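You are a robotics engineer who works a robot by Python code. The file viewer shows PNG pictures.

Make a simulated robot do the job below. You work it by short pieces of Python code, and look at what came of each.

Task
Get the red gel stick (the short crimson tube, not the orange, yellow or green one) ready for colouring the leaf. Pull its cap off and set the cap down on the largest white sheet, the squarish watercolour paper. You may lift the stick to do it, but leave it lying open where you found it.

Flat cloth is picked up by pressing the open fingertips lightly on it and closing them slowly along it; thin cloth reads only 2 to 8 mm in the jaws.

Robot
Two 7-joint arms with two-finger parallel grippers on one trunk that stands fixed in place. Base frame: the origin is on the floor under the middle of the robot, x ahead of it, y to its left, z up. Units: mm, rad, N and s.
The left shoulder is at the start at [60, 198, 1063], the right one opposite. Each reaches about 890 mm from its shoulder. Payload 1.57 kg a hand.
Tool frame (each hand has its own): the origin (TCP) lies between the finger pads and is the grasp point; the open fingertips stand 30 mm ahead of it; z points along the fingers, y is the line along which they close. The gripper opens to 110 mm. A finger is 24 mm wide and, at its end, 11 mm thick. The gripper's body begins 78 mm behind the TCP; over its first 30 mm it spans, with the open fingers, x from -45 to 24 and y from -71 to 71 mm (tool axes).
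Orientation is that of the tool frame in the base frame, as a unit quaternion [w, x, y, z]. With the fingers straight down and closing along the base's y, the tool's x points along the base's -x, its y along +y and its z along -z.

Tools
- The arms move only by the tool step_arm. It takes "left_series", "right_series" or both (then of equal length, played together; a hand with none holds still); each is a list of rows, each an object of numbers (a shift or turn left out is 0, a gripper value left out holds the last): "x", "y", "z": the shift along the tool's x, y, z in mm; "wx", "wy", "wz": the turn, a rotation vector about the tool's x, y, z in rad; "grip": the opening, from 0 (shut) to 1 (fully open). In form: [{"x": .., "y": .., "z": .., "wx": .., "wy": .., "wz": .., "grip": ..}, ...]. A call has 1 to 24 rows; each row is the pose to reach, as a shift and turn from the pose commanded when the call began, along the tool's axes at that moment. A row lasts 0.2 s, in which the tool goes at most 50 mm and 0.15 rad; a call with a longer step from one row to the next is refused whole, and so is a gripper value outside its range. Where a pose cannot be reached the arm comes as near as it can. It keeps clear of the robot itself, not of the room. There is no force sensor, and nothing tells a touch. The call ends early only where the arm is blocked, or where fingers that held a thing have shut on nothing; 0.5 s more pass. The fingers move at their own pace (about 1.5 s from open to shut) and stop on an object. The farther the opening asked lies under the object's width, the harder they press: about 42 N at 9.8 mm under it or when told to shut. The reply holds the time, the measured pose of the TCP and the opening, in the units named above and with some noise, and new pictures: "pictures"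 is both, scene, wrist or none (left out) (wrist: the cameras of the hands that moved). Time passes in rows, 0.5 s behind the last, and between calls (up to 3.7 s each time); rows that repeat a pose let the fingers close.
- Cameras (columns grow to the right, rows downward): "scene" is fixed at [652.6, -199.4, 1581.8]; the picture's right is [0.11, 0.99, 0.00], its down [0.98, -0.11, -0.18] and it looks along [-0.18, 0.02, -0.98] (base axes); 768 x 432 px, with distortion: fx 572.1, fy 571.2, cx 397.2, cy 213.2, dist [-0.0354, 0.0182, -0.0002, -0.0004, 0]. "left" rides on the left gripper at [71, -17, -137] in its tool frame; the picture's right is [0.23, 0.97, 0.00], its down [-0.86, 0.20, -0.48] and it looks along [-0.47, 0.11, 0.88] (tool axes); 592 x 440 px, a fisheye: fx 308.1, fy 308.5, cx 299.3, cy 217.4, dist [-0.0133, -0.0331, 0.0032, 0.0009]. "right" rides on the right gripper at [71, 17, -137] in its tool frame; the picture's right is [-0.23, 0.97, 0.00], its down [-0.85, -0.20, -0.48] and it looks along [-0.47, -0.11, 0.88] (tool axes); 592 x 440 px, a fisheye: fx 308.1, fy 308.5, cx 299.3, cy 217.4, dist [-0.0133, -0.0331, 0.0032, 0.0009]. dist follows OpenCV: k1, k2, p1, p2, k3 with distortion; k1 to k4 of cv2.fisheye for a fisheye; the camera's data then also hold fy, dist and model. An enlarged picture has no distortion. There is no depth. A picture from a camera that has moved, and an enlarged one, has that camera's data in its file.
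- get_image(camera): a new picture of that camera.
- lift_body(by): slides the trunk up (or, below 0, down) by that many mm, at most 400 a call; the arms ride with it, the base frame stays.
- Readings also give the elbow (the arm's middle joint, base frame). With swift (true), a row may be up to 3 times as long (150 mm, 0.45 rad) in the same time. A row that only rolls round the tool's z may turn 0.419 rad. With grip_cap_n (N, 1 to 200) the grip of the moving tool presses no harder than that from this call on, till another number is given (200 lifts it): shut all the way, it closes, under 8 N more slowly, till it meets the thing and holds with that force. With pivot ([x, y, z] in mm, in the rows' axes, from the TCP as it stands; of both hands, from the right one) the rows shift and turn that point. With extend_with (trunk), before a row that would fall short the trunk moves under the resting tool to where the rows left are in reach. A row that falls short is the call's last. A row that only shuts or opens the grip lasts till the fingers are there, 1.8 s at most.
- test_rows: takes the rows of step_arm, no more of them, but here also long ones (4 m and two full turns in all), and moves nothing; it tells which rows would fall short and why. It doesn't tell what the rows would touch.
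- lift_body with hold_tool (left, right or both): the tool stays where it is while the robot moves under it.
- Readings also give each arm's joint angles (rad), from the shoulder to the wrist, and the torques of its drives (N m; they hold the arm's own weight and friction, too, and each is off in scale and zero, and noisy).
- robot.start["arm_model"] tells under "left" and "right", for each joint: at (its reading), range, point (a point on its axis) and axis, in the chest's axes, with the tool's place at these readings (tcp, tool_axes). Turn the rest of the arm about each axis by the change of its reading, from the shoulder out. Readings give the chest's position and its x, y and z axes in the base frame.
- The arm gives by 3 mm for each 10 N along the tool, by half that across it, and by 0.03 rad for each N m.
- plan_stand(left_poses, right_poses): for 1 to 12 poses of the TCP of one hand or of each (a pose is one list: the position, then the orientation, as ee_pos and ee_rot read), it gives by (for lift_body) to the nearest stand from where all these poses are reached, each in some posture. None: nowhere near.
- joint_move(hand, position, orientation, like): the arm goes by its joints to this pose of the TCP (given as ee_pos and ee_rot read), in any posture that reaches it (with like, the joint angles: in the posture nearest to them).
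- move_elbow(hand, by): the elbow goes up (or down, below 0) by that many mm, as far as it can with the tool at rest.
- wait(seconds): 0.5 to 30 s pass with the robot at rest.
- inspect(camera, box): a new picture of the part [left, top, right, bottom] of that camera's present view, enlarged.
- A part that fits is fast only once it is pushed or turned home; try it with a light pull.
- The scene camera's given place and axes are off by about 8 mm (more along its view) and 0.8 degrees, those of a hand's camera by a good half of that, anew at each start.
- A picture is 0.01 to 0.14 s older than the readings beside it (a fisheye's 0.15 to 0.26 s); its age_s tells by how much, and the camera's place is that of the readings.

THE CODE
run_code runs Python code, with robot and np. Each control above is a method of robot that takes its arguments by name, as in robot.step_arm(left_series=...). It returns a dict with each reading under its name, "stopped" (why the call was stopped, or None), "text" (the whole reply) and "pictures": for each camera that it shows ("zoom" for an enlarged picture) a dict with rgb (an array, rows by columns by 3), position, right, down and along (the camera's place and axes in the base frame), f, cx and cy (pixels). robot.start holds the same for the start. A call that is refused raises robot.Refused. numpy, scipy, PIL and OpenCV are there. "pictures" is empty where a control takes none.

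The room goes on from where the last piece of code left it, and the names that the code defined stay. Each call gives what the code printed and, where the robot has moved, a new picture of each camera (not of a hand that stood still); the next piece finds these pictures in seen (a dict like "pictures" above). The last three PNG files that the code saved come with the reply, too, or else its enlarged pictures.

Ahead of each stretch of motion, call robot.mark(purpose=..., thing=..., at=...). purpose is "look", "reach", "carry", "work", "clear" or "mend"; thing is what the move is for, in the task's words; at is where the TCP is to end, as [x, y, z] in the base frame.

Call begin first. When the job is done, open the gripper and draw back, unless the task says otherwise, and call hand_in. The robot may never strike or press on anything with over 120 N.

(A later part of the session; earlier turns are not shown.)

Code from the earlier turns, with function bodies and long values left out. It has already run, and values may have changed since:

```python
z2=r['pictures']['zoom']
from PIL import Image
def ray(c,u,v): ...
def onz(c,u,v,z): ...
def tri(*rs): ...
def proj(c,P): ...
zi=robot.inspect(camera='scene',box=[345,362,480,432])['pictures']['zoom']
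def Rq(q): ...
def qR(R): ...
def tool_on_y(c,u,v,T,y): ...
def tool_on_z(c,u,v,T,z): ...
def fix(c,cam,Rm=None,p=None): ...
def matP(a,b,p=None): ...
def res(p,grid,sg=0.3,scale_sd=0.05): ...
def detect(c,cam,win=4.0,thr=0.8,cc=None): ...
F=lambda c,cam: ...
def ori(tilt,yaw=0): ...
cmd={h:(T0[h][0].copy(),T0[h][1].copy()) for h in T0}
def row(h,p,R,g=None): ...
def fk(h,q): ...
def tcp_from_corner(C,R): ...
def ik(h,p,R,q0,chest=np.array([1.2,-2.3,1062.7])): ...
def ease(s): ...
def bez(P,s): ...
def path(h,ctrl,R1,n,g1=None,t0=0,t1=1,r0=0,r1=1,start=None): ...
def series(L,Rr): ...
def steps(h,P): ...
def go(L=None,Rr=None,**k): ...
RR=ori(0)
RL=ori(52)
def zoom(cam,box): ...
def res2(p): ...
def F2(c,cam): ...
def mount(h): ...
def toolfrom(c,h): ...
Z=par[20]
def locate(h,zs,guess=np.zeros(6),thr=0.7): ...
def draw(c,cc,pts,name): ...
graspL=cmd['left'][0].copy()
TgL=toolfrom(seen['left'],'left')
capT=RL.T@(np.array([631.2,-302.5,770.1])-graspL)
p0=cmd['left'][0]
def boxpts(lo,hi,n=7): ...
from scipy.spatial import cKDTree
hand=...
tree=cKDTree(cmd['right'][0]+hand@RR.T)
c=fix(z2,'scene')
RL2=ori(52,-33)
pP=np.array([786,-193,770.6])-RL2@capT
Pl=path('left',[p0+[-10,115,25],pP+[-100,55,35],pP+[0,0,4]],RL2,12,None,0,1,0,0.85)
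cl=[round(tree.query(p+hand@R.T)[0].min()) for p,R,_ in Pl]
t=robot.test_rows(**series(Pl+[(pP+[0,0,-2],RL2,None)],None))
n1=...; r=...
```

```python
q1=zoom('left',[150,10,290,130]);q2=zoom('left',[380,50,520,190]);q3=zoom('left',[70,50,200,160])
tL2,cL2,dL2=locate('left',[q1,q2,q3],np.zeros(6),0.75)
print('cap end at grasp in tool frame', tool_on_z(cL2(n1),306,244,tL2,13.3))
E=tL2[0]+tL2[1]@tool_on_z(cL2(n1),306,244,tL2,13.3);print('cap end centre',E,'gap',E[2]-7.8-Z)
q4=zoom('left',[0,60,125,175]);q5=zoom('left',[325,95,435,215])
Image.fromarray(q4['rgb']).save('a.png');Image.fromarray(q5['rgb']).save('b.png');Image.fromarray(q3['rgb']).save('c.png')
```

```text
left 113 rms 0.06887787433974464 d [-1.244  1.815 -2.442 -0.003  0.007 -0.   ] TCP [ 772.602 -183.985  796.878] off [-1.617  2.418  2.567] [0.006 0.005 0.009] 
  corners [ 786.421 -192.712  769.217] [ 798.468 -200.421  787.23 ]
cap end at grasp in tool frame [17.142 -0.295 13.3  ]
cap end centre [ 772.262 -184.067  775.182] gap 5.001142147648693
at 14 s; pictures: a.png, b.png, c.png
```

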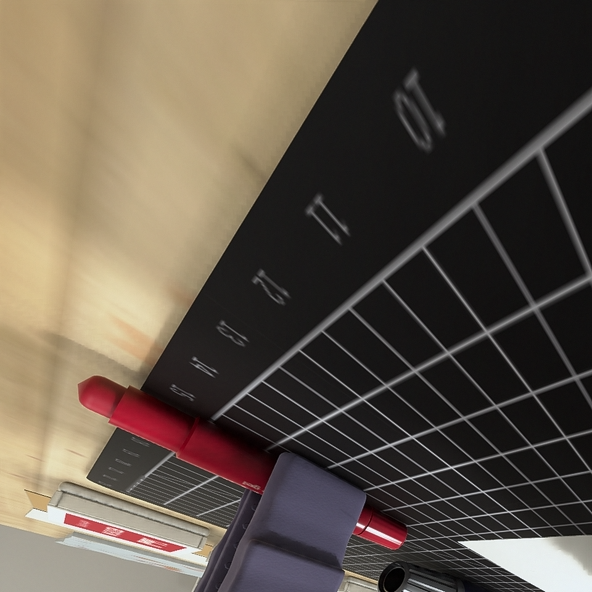

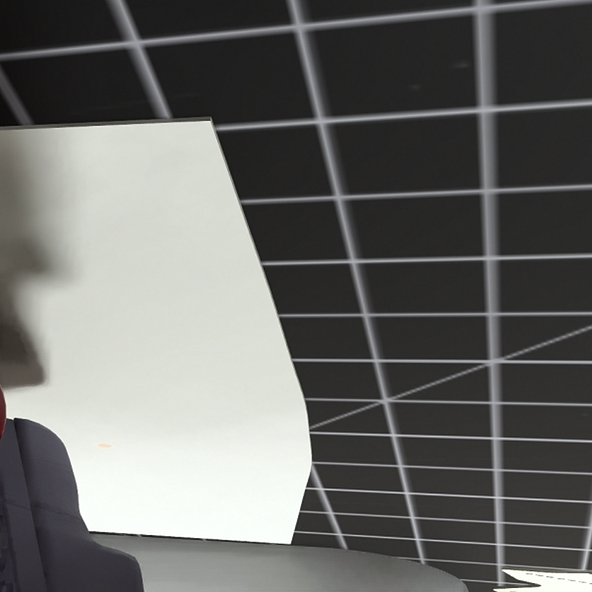

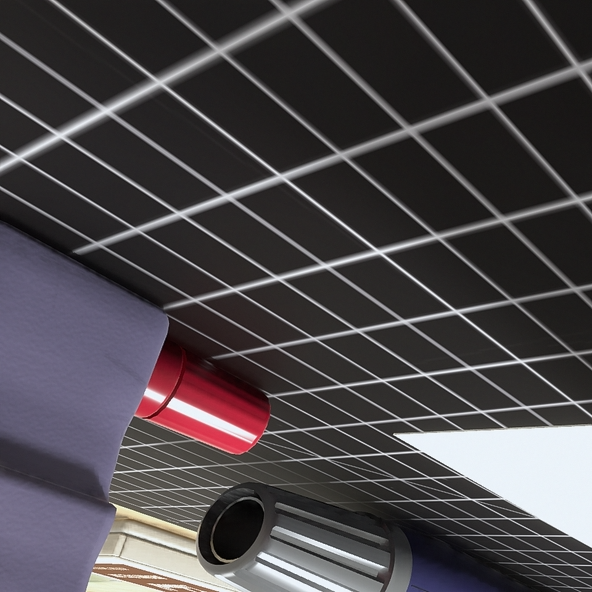

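```python
print([onz(cL2(q5),*p,Z+0.4) for p in [(211,121),(262,265),(305,400),(310,428),(312,465),(291,544),(90,531)]])
print([onz(fix(zi,'scene'),*p,Z+0.4) for p in [(643,76),(663,245),(675,350),(677,395),(678,434)]])
print(onz(cL2(q3),394,435,Z+.4),onz(fix(zi,'scene'),82,115,Z+0.4))
```

```text
[array([ 734.519, -145.227,  762.781]), array([ 761.37 , -145.371,  762.781]), array([ 799.382, -146.184,  762.781]), array([ 809.803, -146.93 ,  762.781]), array([ 825.588, -148.726,  762.781]), array([ 870.911, -158.339,  762.781]), array([ 871.228, -196.503,  762.781])]
[array([ 734.318, -145.171,  762.781]), array([ 774.962, -145.65 ,  762.781]), array([ 799.826, -146.046,  762.781]), array([ 810.31 , -146.981,  762.781]), array([ 819.334, -147.965,  762.781])]
[ 728.26  -285.806  762.781] [ 727.917 -285.537  762.781]
at 14 s; pictures: none, as the robot has not moved
```

```python
pD=cmd['left'][0]+[0,0,-4.7]
Pl=path('left',[pD],RL2,3,None)
robot.mark(purpose='carry',thing='cap to the watercolour paper',at=[float(v) for v in pD])
r=go(Pl,None)
q1=zoom('left',[150,10,290,130]);q2=zoom('left',[380,50,520,190]);q3=zoom('left',[70,50,200,160]);n1=zoom('left',[245,125,365,245])
tL3,cL3,dL3=locate('left',[q1,q2,q3],dL2,0.75)
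E=tL3[0]+tL3[1]@np.array([17.142,-0.295,13.3]);gap=E[2]-7.8-Z-0.4;print('gap',gap)
if gap<0.8:
    robot.mark(purpose='clear',thing='cap on the watercolour paper',at=[float(v) for v in pD])
    r=go([(pD,RL2,0.30)],None)
    n1=zoom('left',[245,125,365,245]);n2=zoom('scene',[330,345,490,432])
Image.fromarray(n1['rgb']).save('a.png');Image.fromarray(n2['rgb']).save('b.png')
```

```text
time_s: 15.6
left_ee_pos: [773.4, -186.3, 792.8]
left_ee_rot: [0.421, 0.251, 0.863, -0.122]
left_finger_gap: 14.9
left_joint angles: [-0.552, 1.578, -0.449, 0.707, -2.26, -0.183, 2.34]
left_joint torques: [-7.0, -21.56, 0.21, -6.25, 0.2, 0.56, 0.03]
left_elbow: [330.3, 48.3, 1082.2]
right_ee_pos: [673.7, -302.6, 793.0]
right_ee_rot: [-0.001, 0.001, 1.0, 0.001]
right_finger_gap: 15.0
right_joint angles: [0.147, 1.136, -0.061, 0.799, -0.318, 1.164, -0.049]
right_joint torques: [-4.57, -24.44, 1.02, -5.91, 0.12, -0.07, -0.11]
right_elbow: [350.0, -274.7, 1140.1]
left joints allow a turn about the tool's z of: [5.76, -0.873]
trunk travel left (down, up): [-511.0, 79.0]
chest position: [2.3, -1.3, 1063.5]
chest axes: [[1.0, 0.0, -0.0028], [0.0, 1.0, 0.0011], [0.0028, -0.0011, 1.0]]
left err [-0.819  0.103  3.189] [ 0.001 -0.     0.01 ]
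right err [-0.881  1.287  0.456] [ 0.002  0.002 -0.002]
left 112 rms 0.06554314057961687 d [-1.077  0.122  0.115 -0.003  0.004 -0.001] TCP [ 773.075 -185.237  792.354] off [-1.144  1.165  2.743] [0.003 0.002 0.011] 
  corners [ 786.991 -194.014  764.758] [ 798.991 -201.664  782.826]
gap 0.07697297283502846
time_s: 16.4
left_ee_pos: [773.0, -186.2, 792.5]
left_ee_rot: [0.42, 0.256, 0.862, -0.124]
left_finger_gap: 33.0
left_joint angles: [-0.545, 1.576, -0.435, 0.709, -2.262, -0.187, 2.321]
left_joint torques: [-6.91, -21.55, 0.06, -6.92, 0.13, 0.62, 0.1]
left_elbow: [331.5, 48.1, 1082.3]
right_ee_pos: [673.7, -302.6, 793.0]
right_ee_rot: [-0.001, 0.001, 1.0, 0.001]
right_finger_gap: 15.0
right_joint angles: [0.147, 1.136, -0.061, 0.799, -0.318, 1.164, -0.049]
right_joint torques: [-4.21, -24.62, 0.94, -5.84, 0.09, 0.01, -0.1]
right_elbow: [350.0, -274.7, 1140.1]
left joints allow a turn about the tool's z of: [5.76, -0.873]
trunk travel left (down, up): [-511.0, 79.0]
chest position: [2.3, -1.3, 1063.5]
chest axes: [[1.0, 0.0, -0.0028], [0.0, 1.0, 0.0011], [0.0028, -0.0011, 1.0]]
left err [-1.219  0.203  2.889] [ 0.002  0.    -0.001]
right err [-0.881  1.287  0.456] [ 0.002  0.002 -0.002]
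at 16 s; pictures: scene, left, a.png, b.png
```

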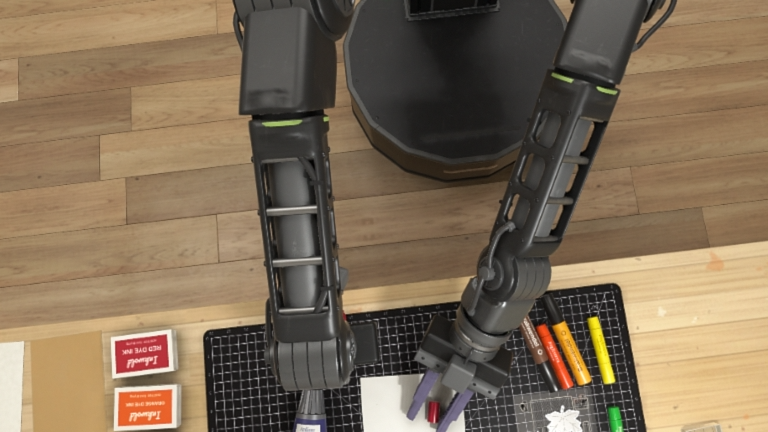

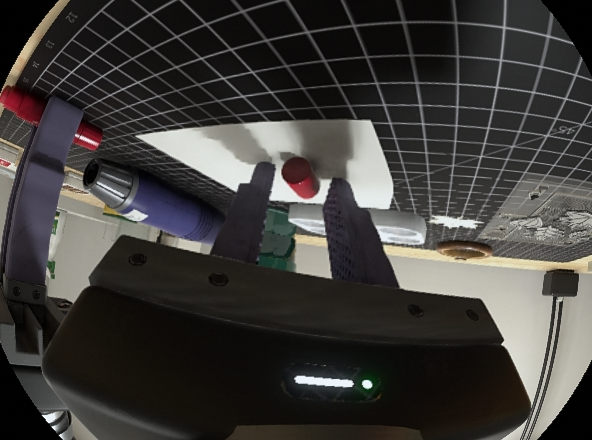

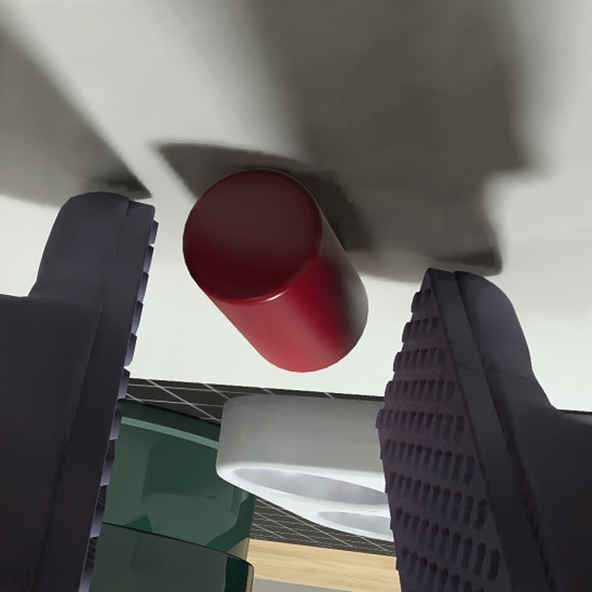

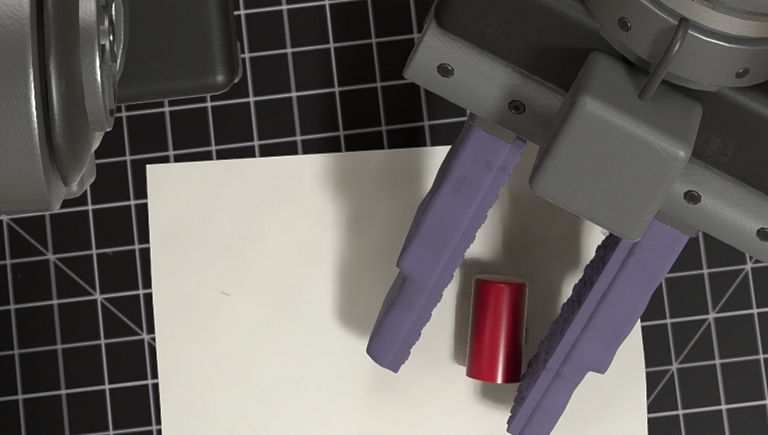

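```python
pB=pD-RL2[:,2]*130+[0,0,40]
Pl=path('left',[pD-RL2[:,2]*60,pB],RL2,8,None)
Pr=[(cmd['right'][0].copy(),RR,0.30)]*8
t=robot.test_rows(**series(Pl,Pr));print(t['text'],[round(tree.query(p+hand@R.T)[0].min()) for p,R,_ in Pl])
if 'every row is in reach' in t['text']:
    robot.mark(purpose='clear',thing='cap and red gel stick',at=[float(v) for v in pB])
    r=go(Pl,Pr,grip_cap_n=7)
    m1=zoom('right',[215,85,385,255]);n2=zoom('scene',[330,345,490,432])
```

```text
every row is in reach [15, 19, 28, 38, 49, 54, 59, 62]
time_s: 19.1
left_ee_pos: [687.5, -129.4, 911.3]
left_ee_rot: [0.419, 0.256, 0.862, -0.124]
left_finger_gap: 33.0
left_joint angles: [-0.489, 0.923, -0.089, 1.529, -2.414, 0.079, 2.142]
left_joint torques: [-6.33, -17.51, 2.94, -6.32, 0.0, 0.57, 0.05]
left_elbow: [295.8, 138.3, 1254.6]
right_ee_pos: [674.2, -302.8, 793.4]
right_ee_rot: [-0.001, 0.001, 1.0, 0.002]
right_finger_gap: 32.8
right_joint angles: [0.147, 1.14, -0.059, 0.791, -0.316, 1.169, -0.051]
right_joint torques: [-4.54, -25.24, 1.23, -6.18, 0.04, -0.03, -0.12]
right_elbow: [351.6, -274.4, 1138.9]
left joints allow a turn about the tool's z of: [5.585, -2.618]
right joints allow a turn about the tool's z of: [3.316, -3.142]
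trunk travel left (down, up): [-511.0, 79.0]
chest position: [3.0, -0.0, 1063.7]
chest axes: [[1.0, 0.0, -0.0026], [0.0, 1.0, 0.0009], [0.0026, -0.0009, 1.0]]
left err [-0.804  1.209  1.653] [ 0.002  0.002 -0.001]
right err [-0.381  1.087  0.856] [ 0.004  0.002 -0.002]
at 19 s; pictures: scene, right, left, 102_zoom.png, 103_zoom.png
```

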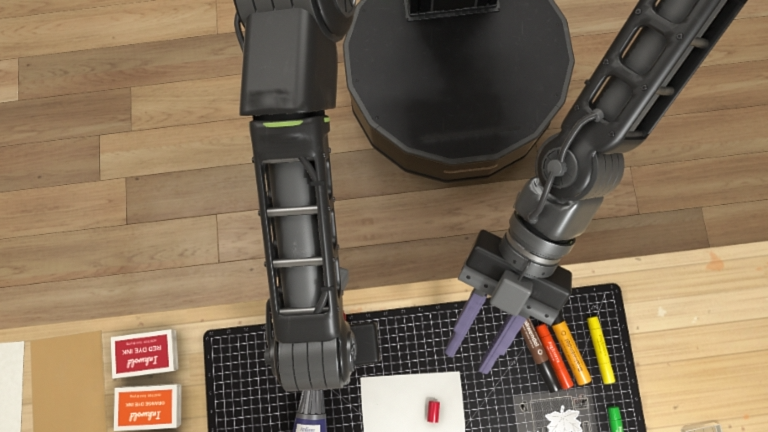

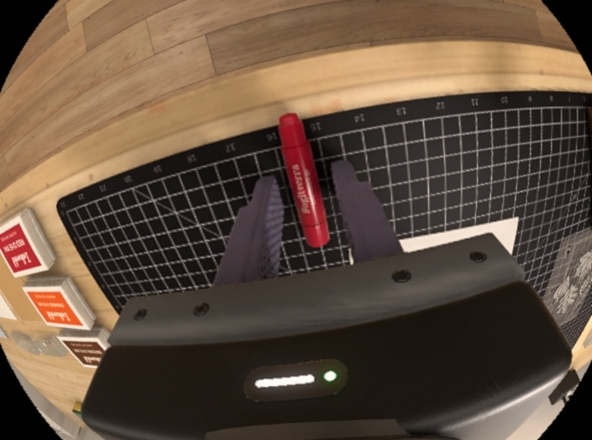

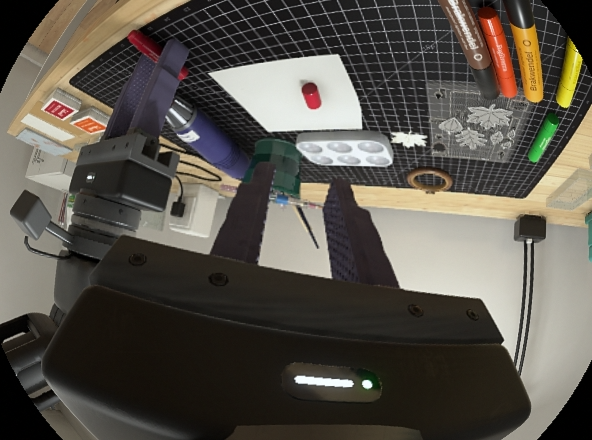

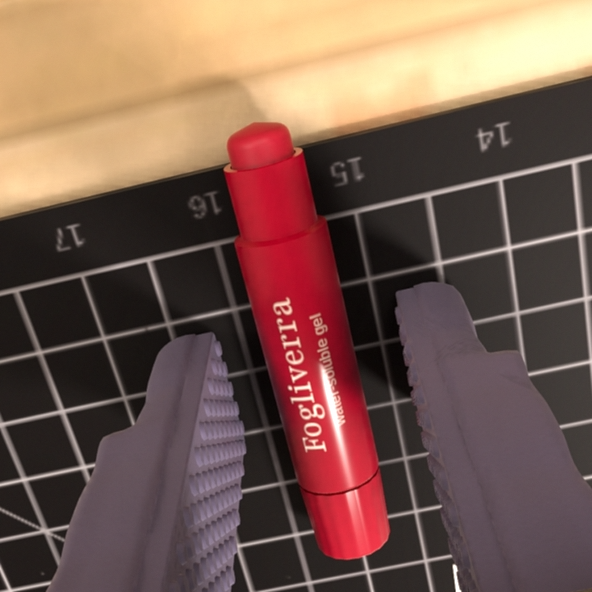

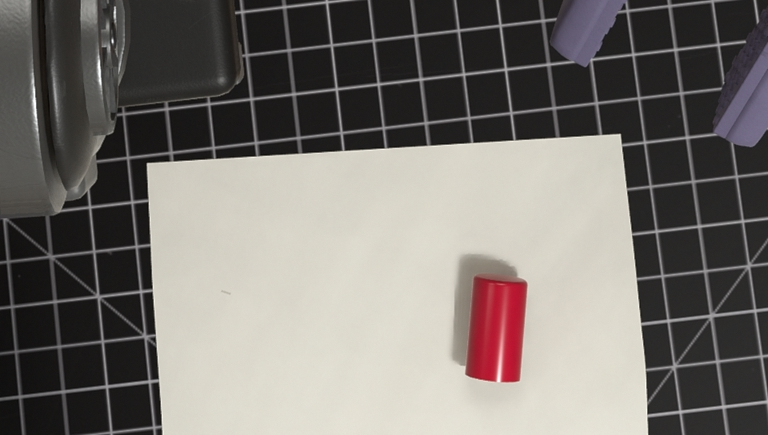

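```python
p=cmd['right'][0]
Pr=path('right',[p+[0,0,90],p+[-90,-25,130]],RR,8,None)
t=robot.test_rows(**series(None,Pr));print(t['text'])
if 'every row is in reach' in t['text']:
    robot.mark(purpose='clear',thing='red gel stick',at=[float(v) for v in Pr[-1][0]])
    r=go(None,Pr,grip_cap_n=200)
    e1=zoom('scene',[306,295,378,375]);e2=zoom('scene',[330,345,490,432]);e3=zoom('left',[195,15,405,185])
```

```text
every row is in reach
time_s: 21.1
left_ee_pos: [687.6, -129.4, 911.2]
left_ee_rot: [0.419, 0.256, 0.862, -0.124]
left_finger_gap: 33.0
left_joint angles: [-0.487, 0.925, -0.089, 1.527, -2.414, 0.079, 2.142]
left_joint torques: [-5.69, -17.95, 2.88, -5.97, -0.09, 0.65, 0.08]
left_elbow: [300.4, 136.9, 1253.9]
right_ee_pos: [584.8, -328.9, 923.0]
right_ee_rot: [-0.001, 0.001, 1.0, 0.002]
right_finger_gap: 32.8
right_joint angles: [0.108, 0.602, -0.08, 1.353, -0.33, 1.148, -0.042]
right_joint torques: [-3.01, -19.61, 1.9, -6.2, 0.16, 0.09, -0.07]
right_elbow: [262.8, -304.6, 1273.7]
right joints allow a turn about the tool's z of: [3.665, -3.142]
trunk travel left (down, up): [-511.0, 79.0]
chest position: [2.7, -0.1, 1063.7]
chest axes: [[1.0, 0.0, -0.0023], [0.0, 1.0, 0.001], [0.0023, -0.001, 1.0]]
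left err [-0.704  1.209  1.553] [ 0.002  0.002 -0.001]
right err [ 0.219 -0.013  0.456] [ 0.004  0.002 -0.002]
at 21 s; pictures: scene, right, 107_zoom.png, 108_zoom.png, 109_zoom.png
```

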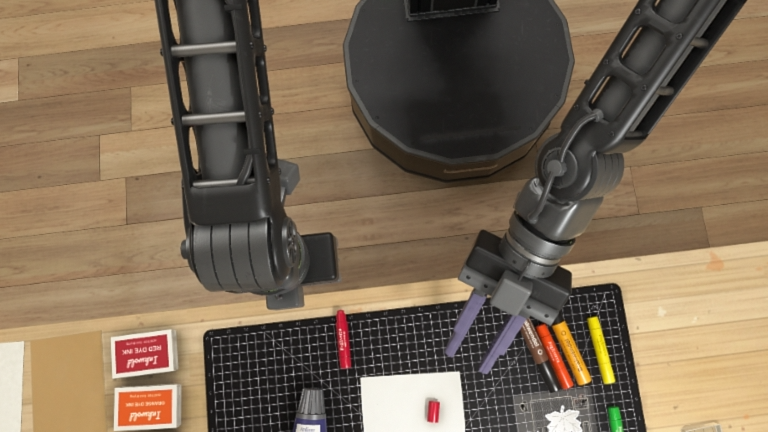

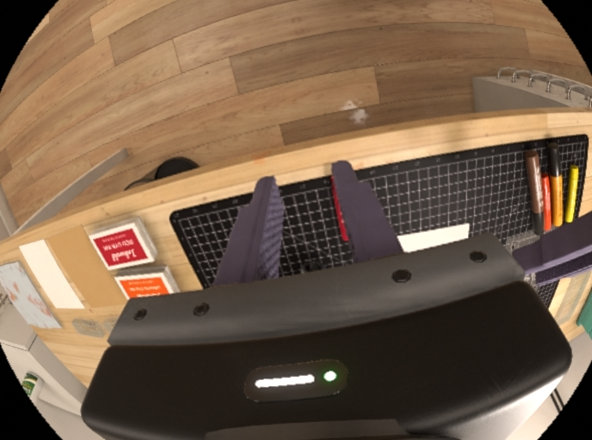

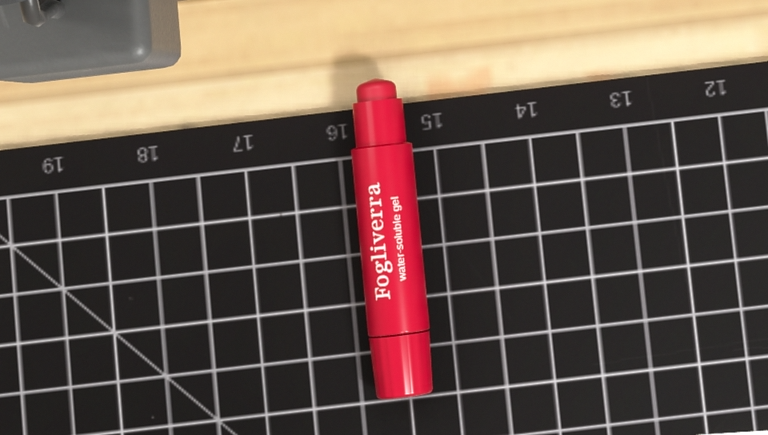

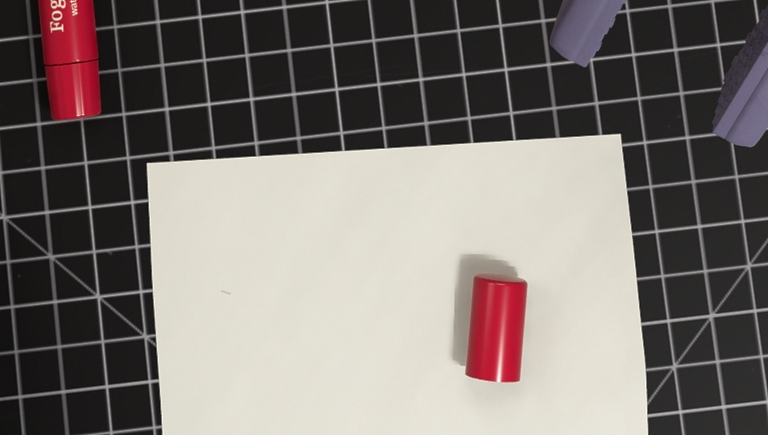

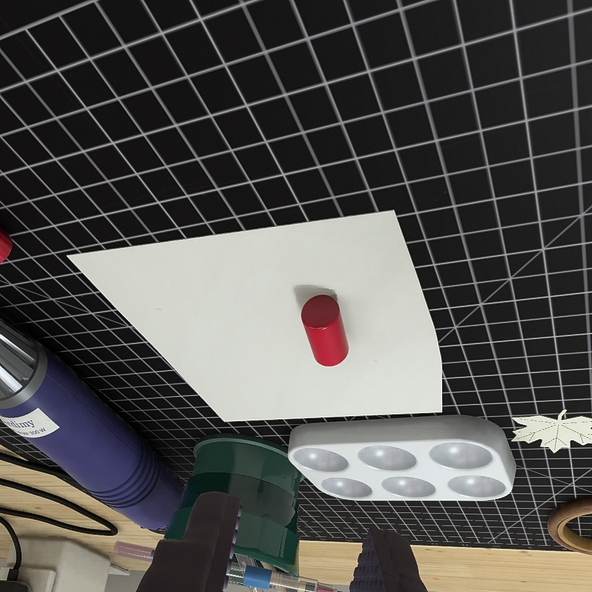

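Request:
hand_in()

```text
Handed in.
```

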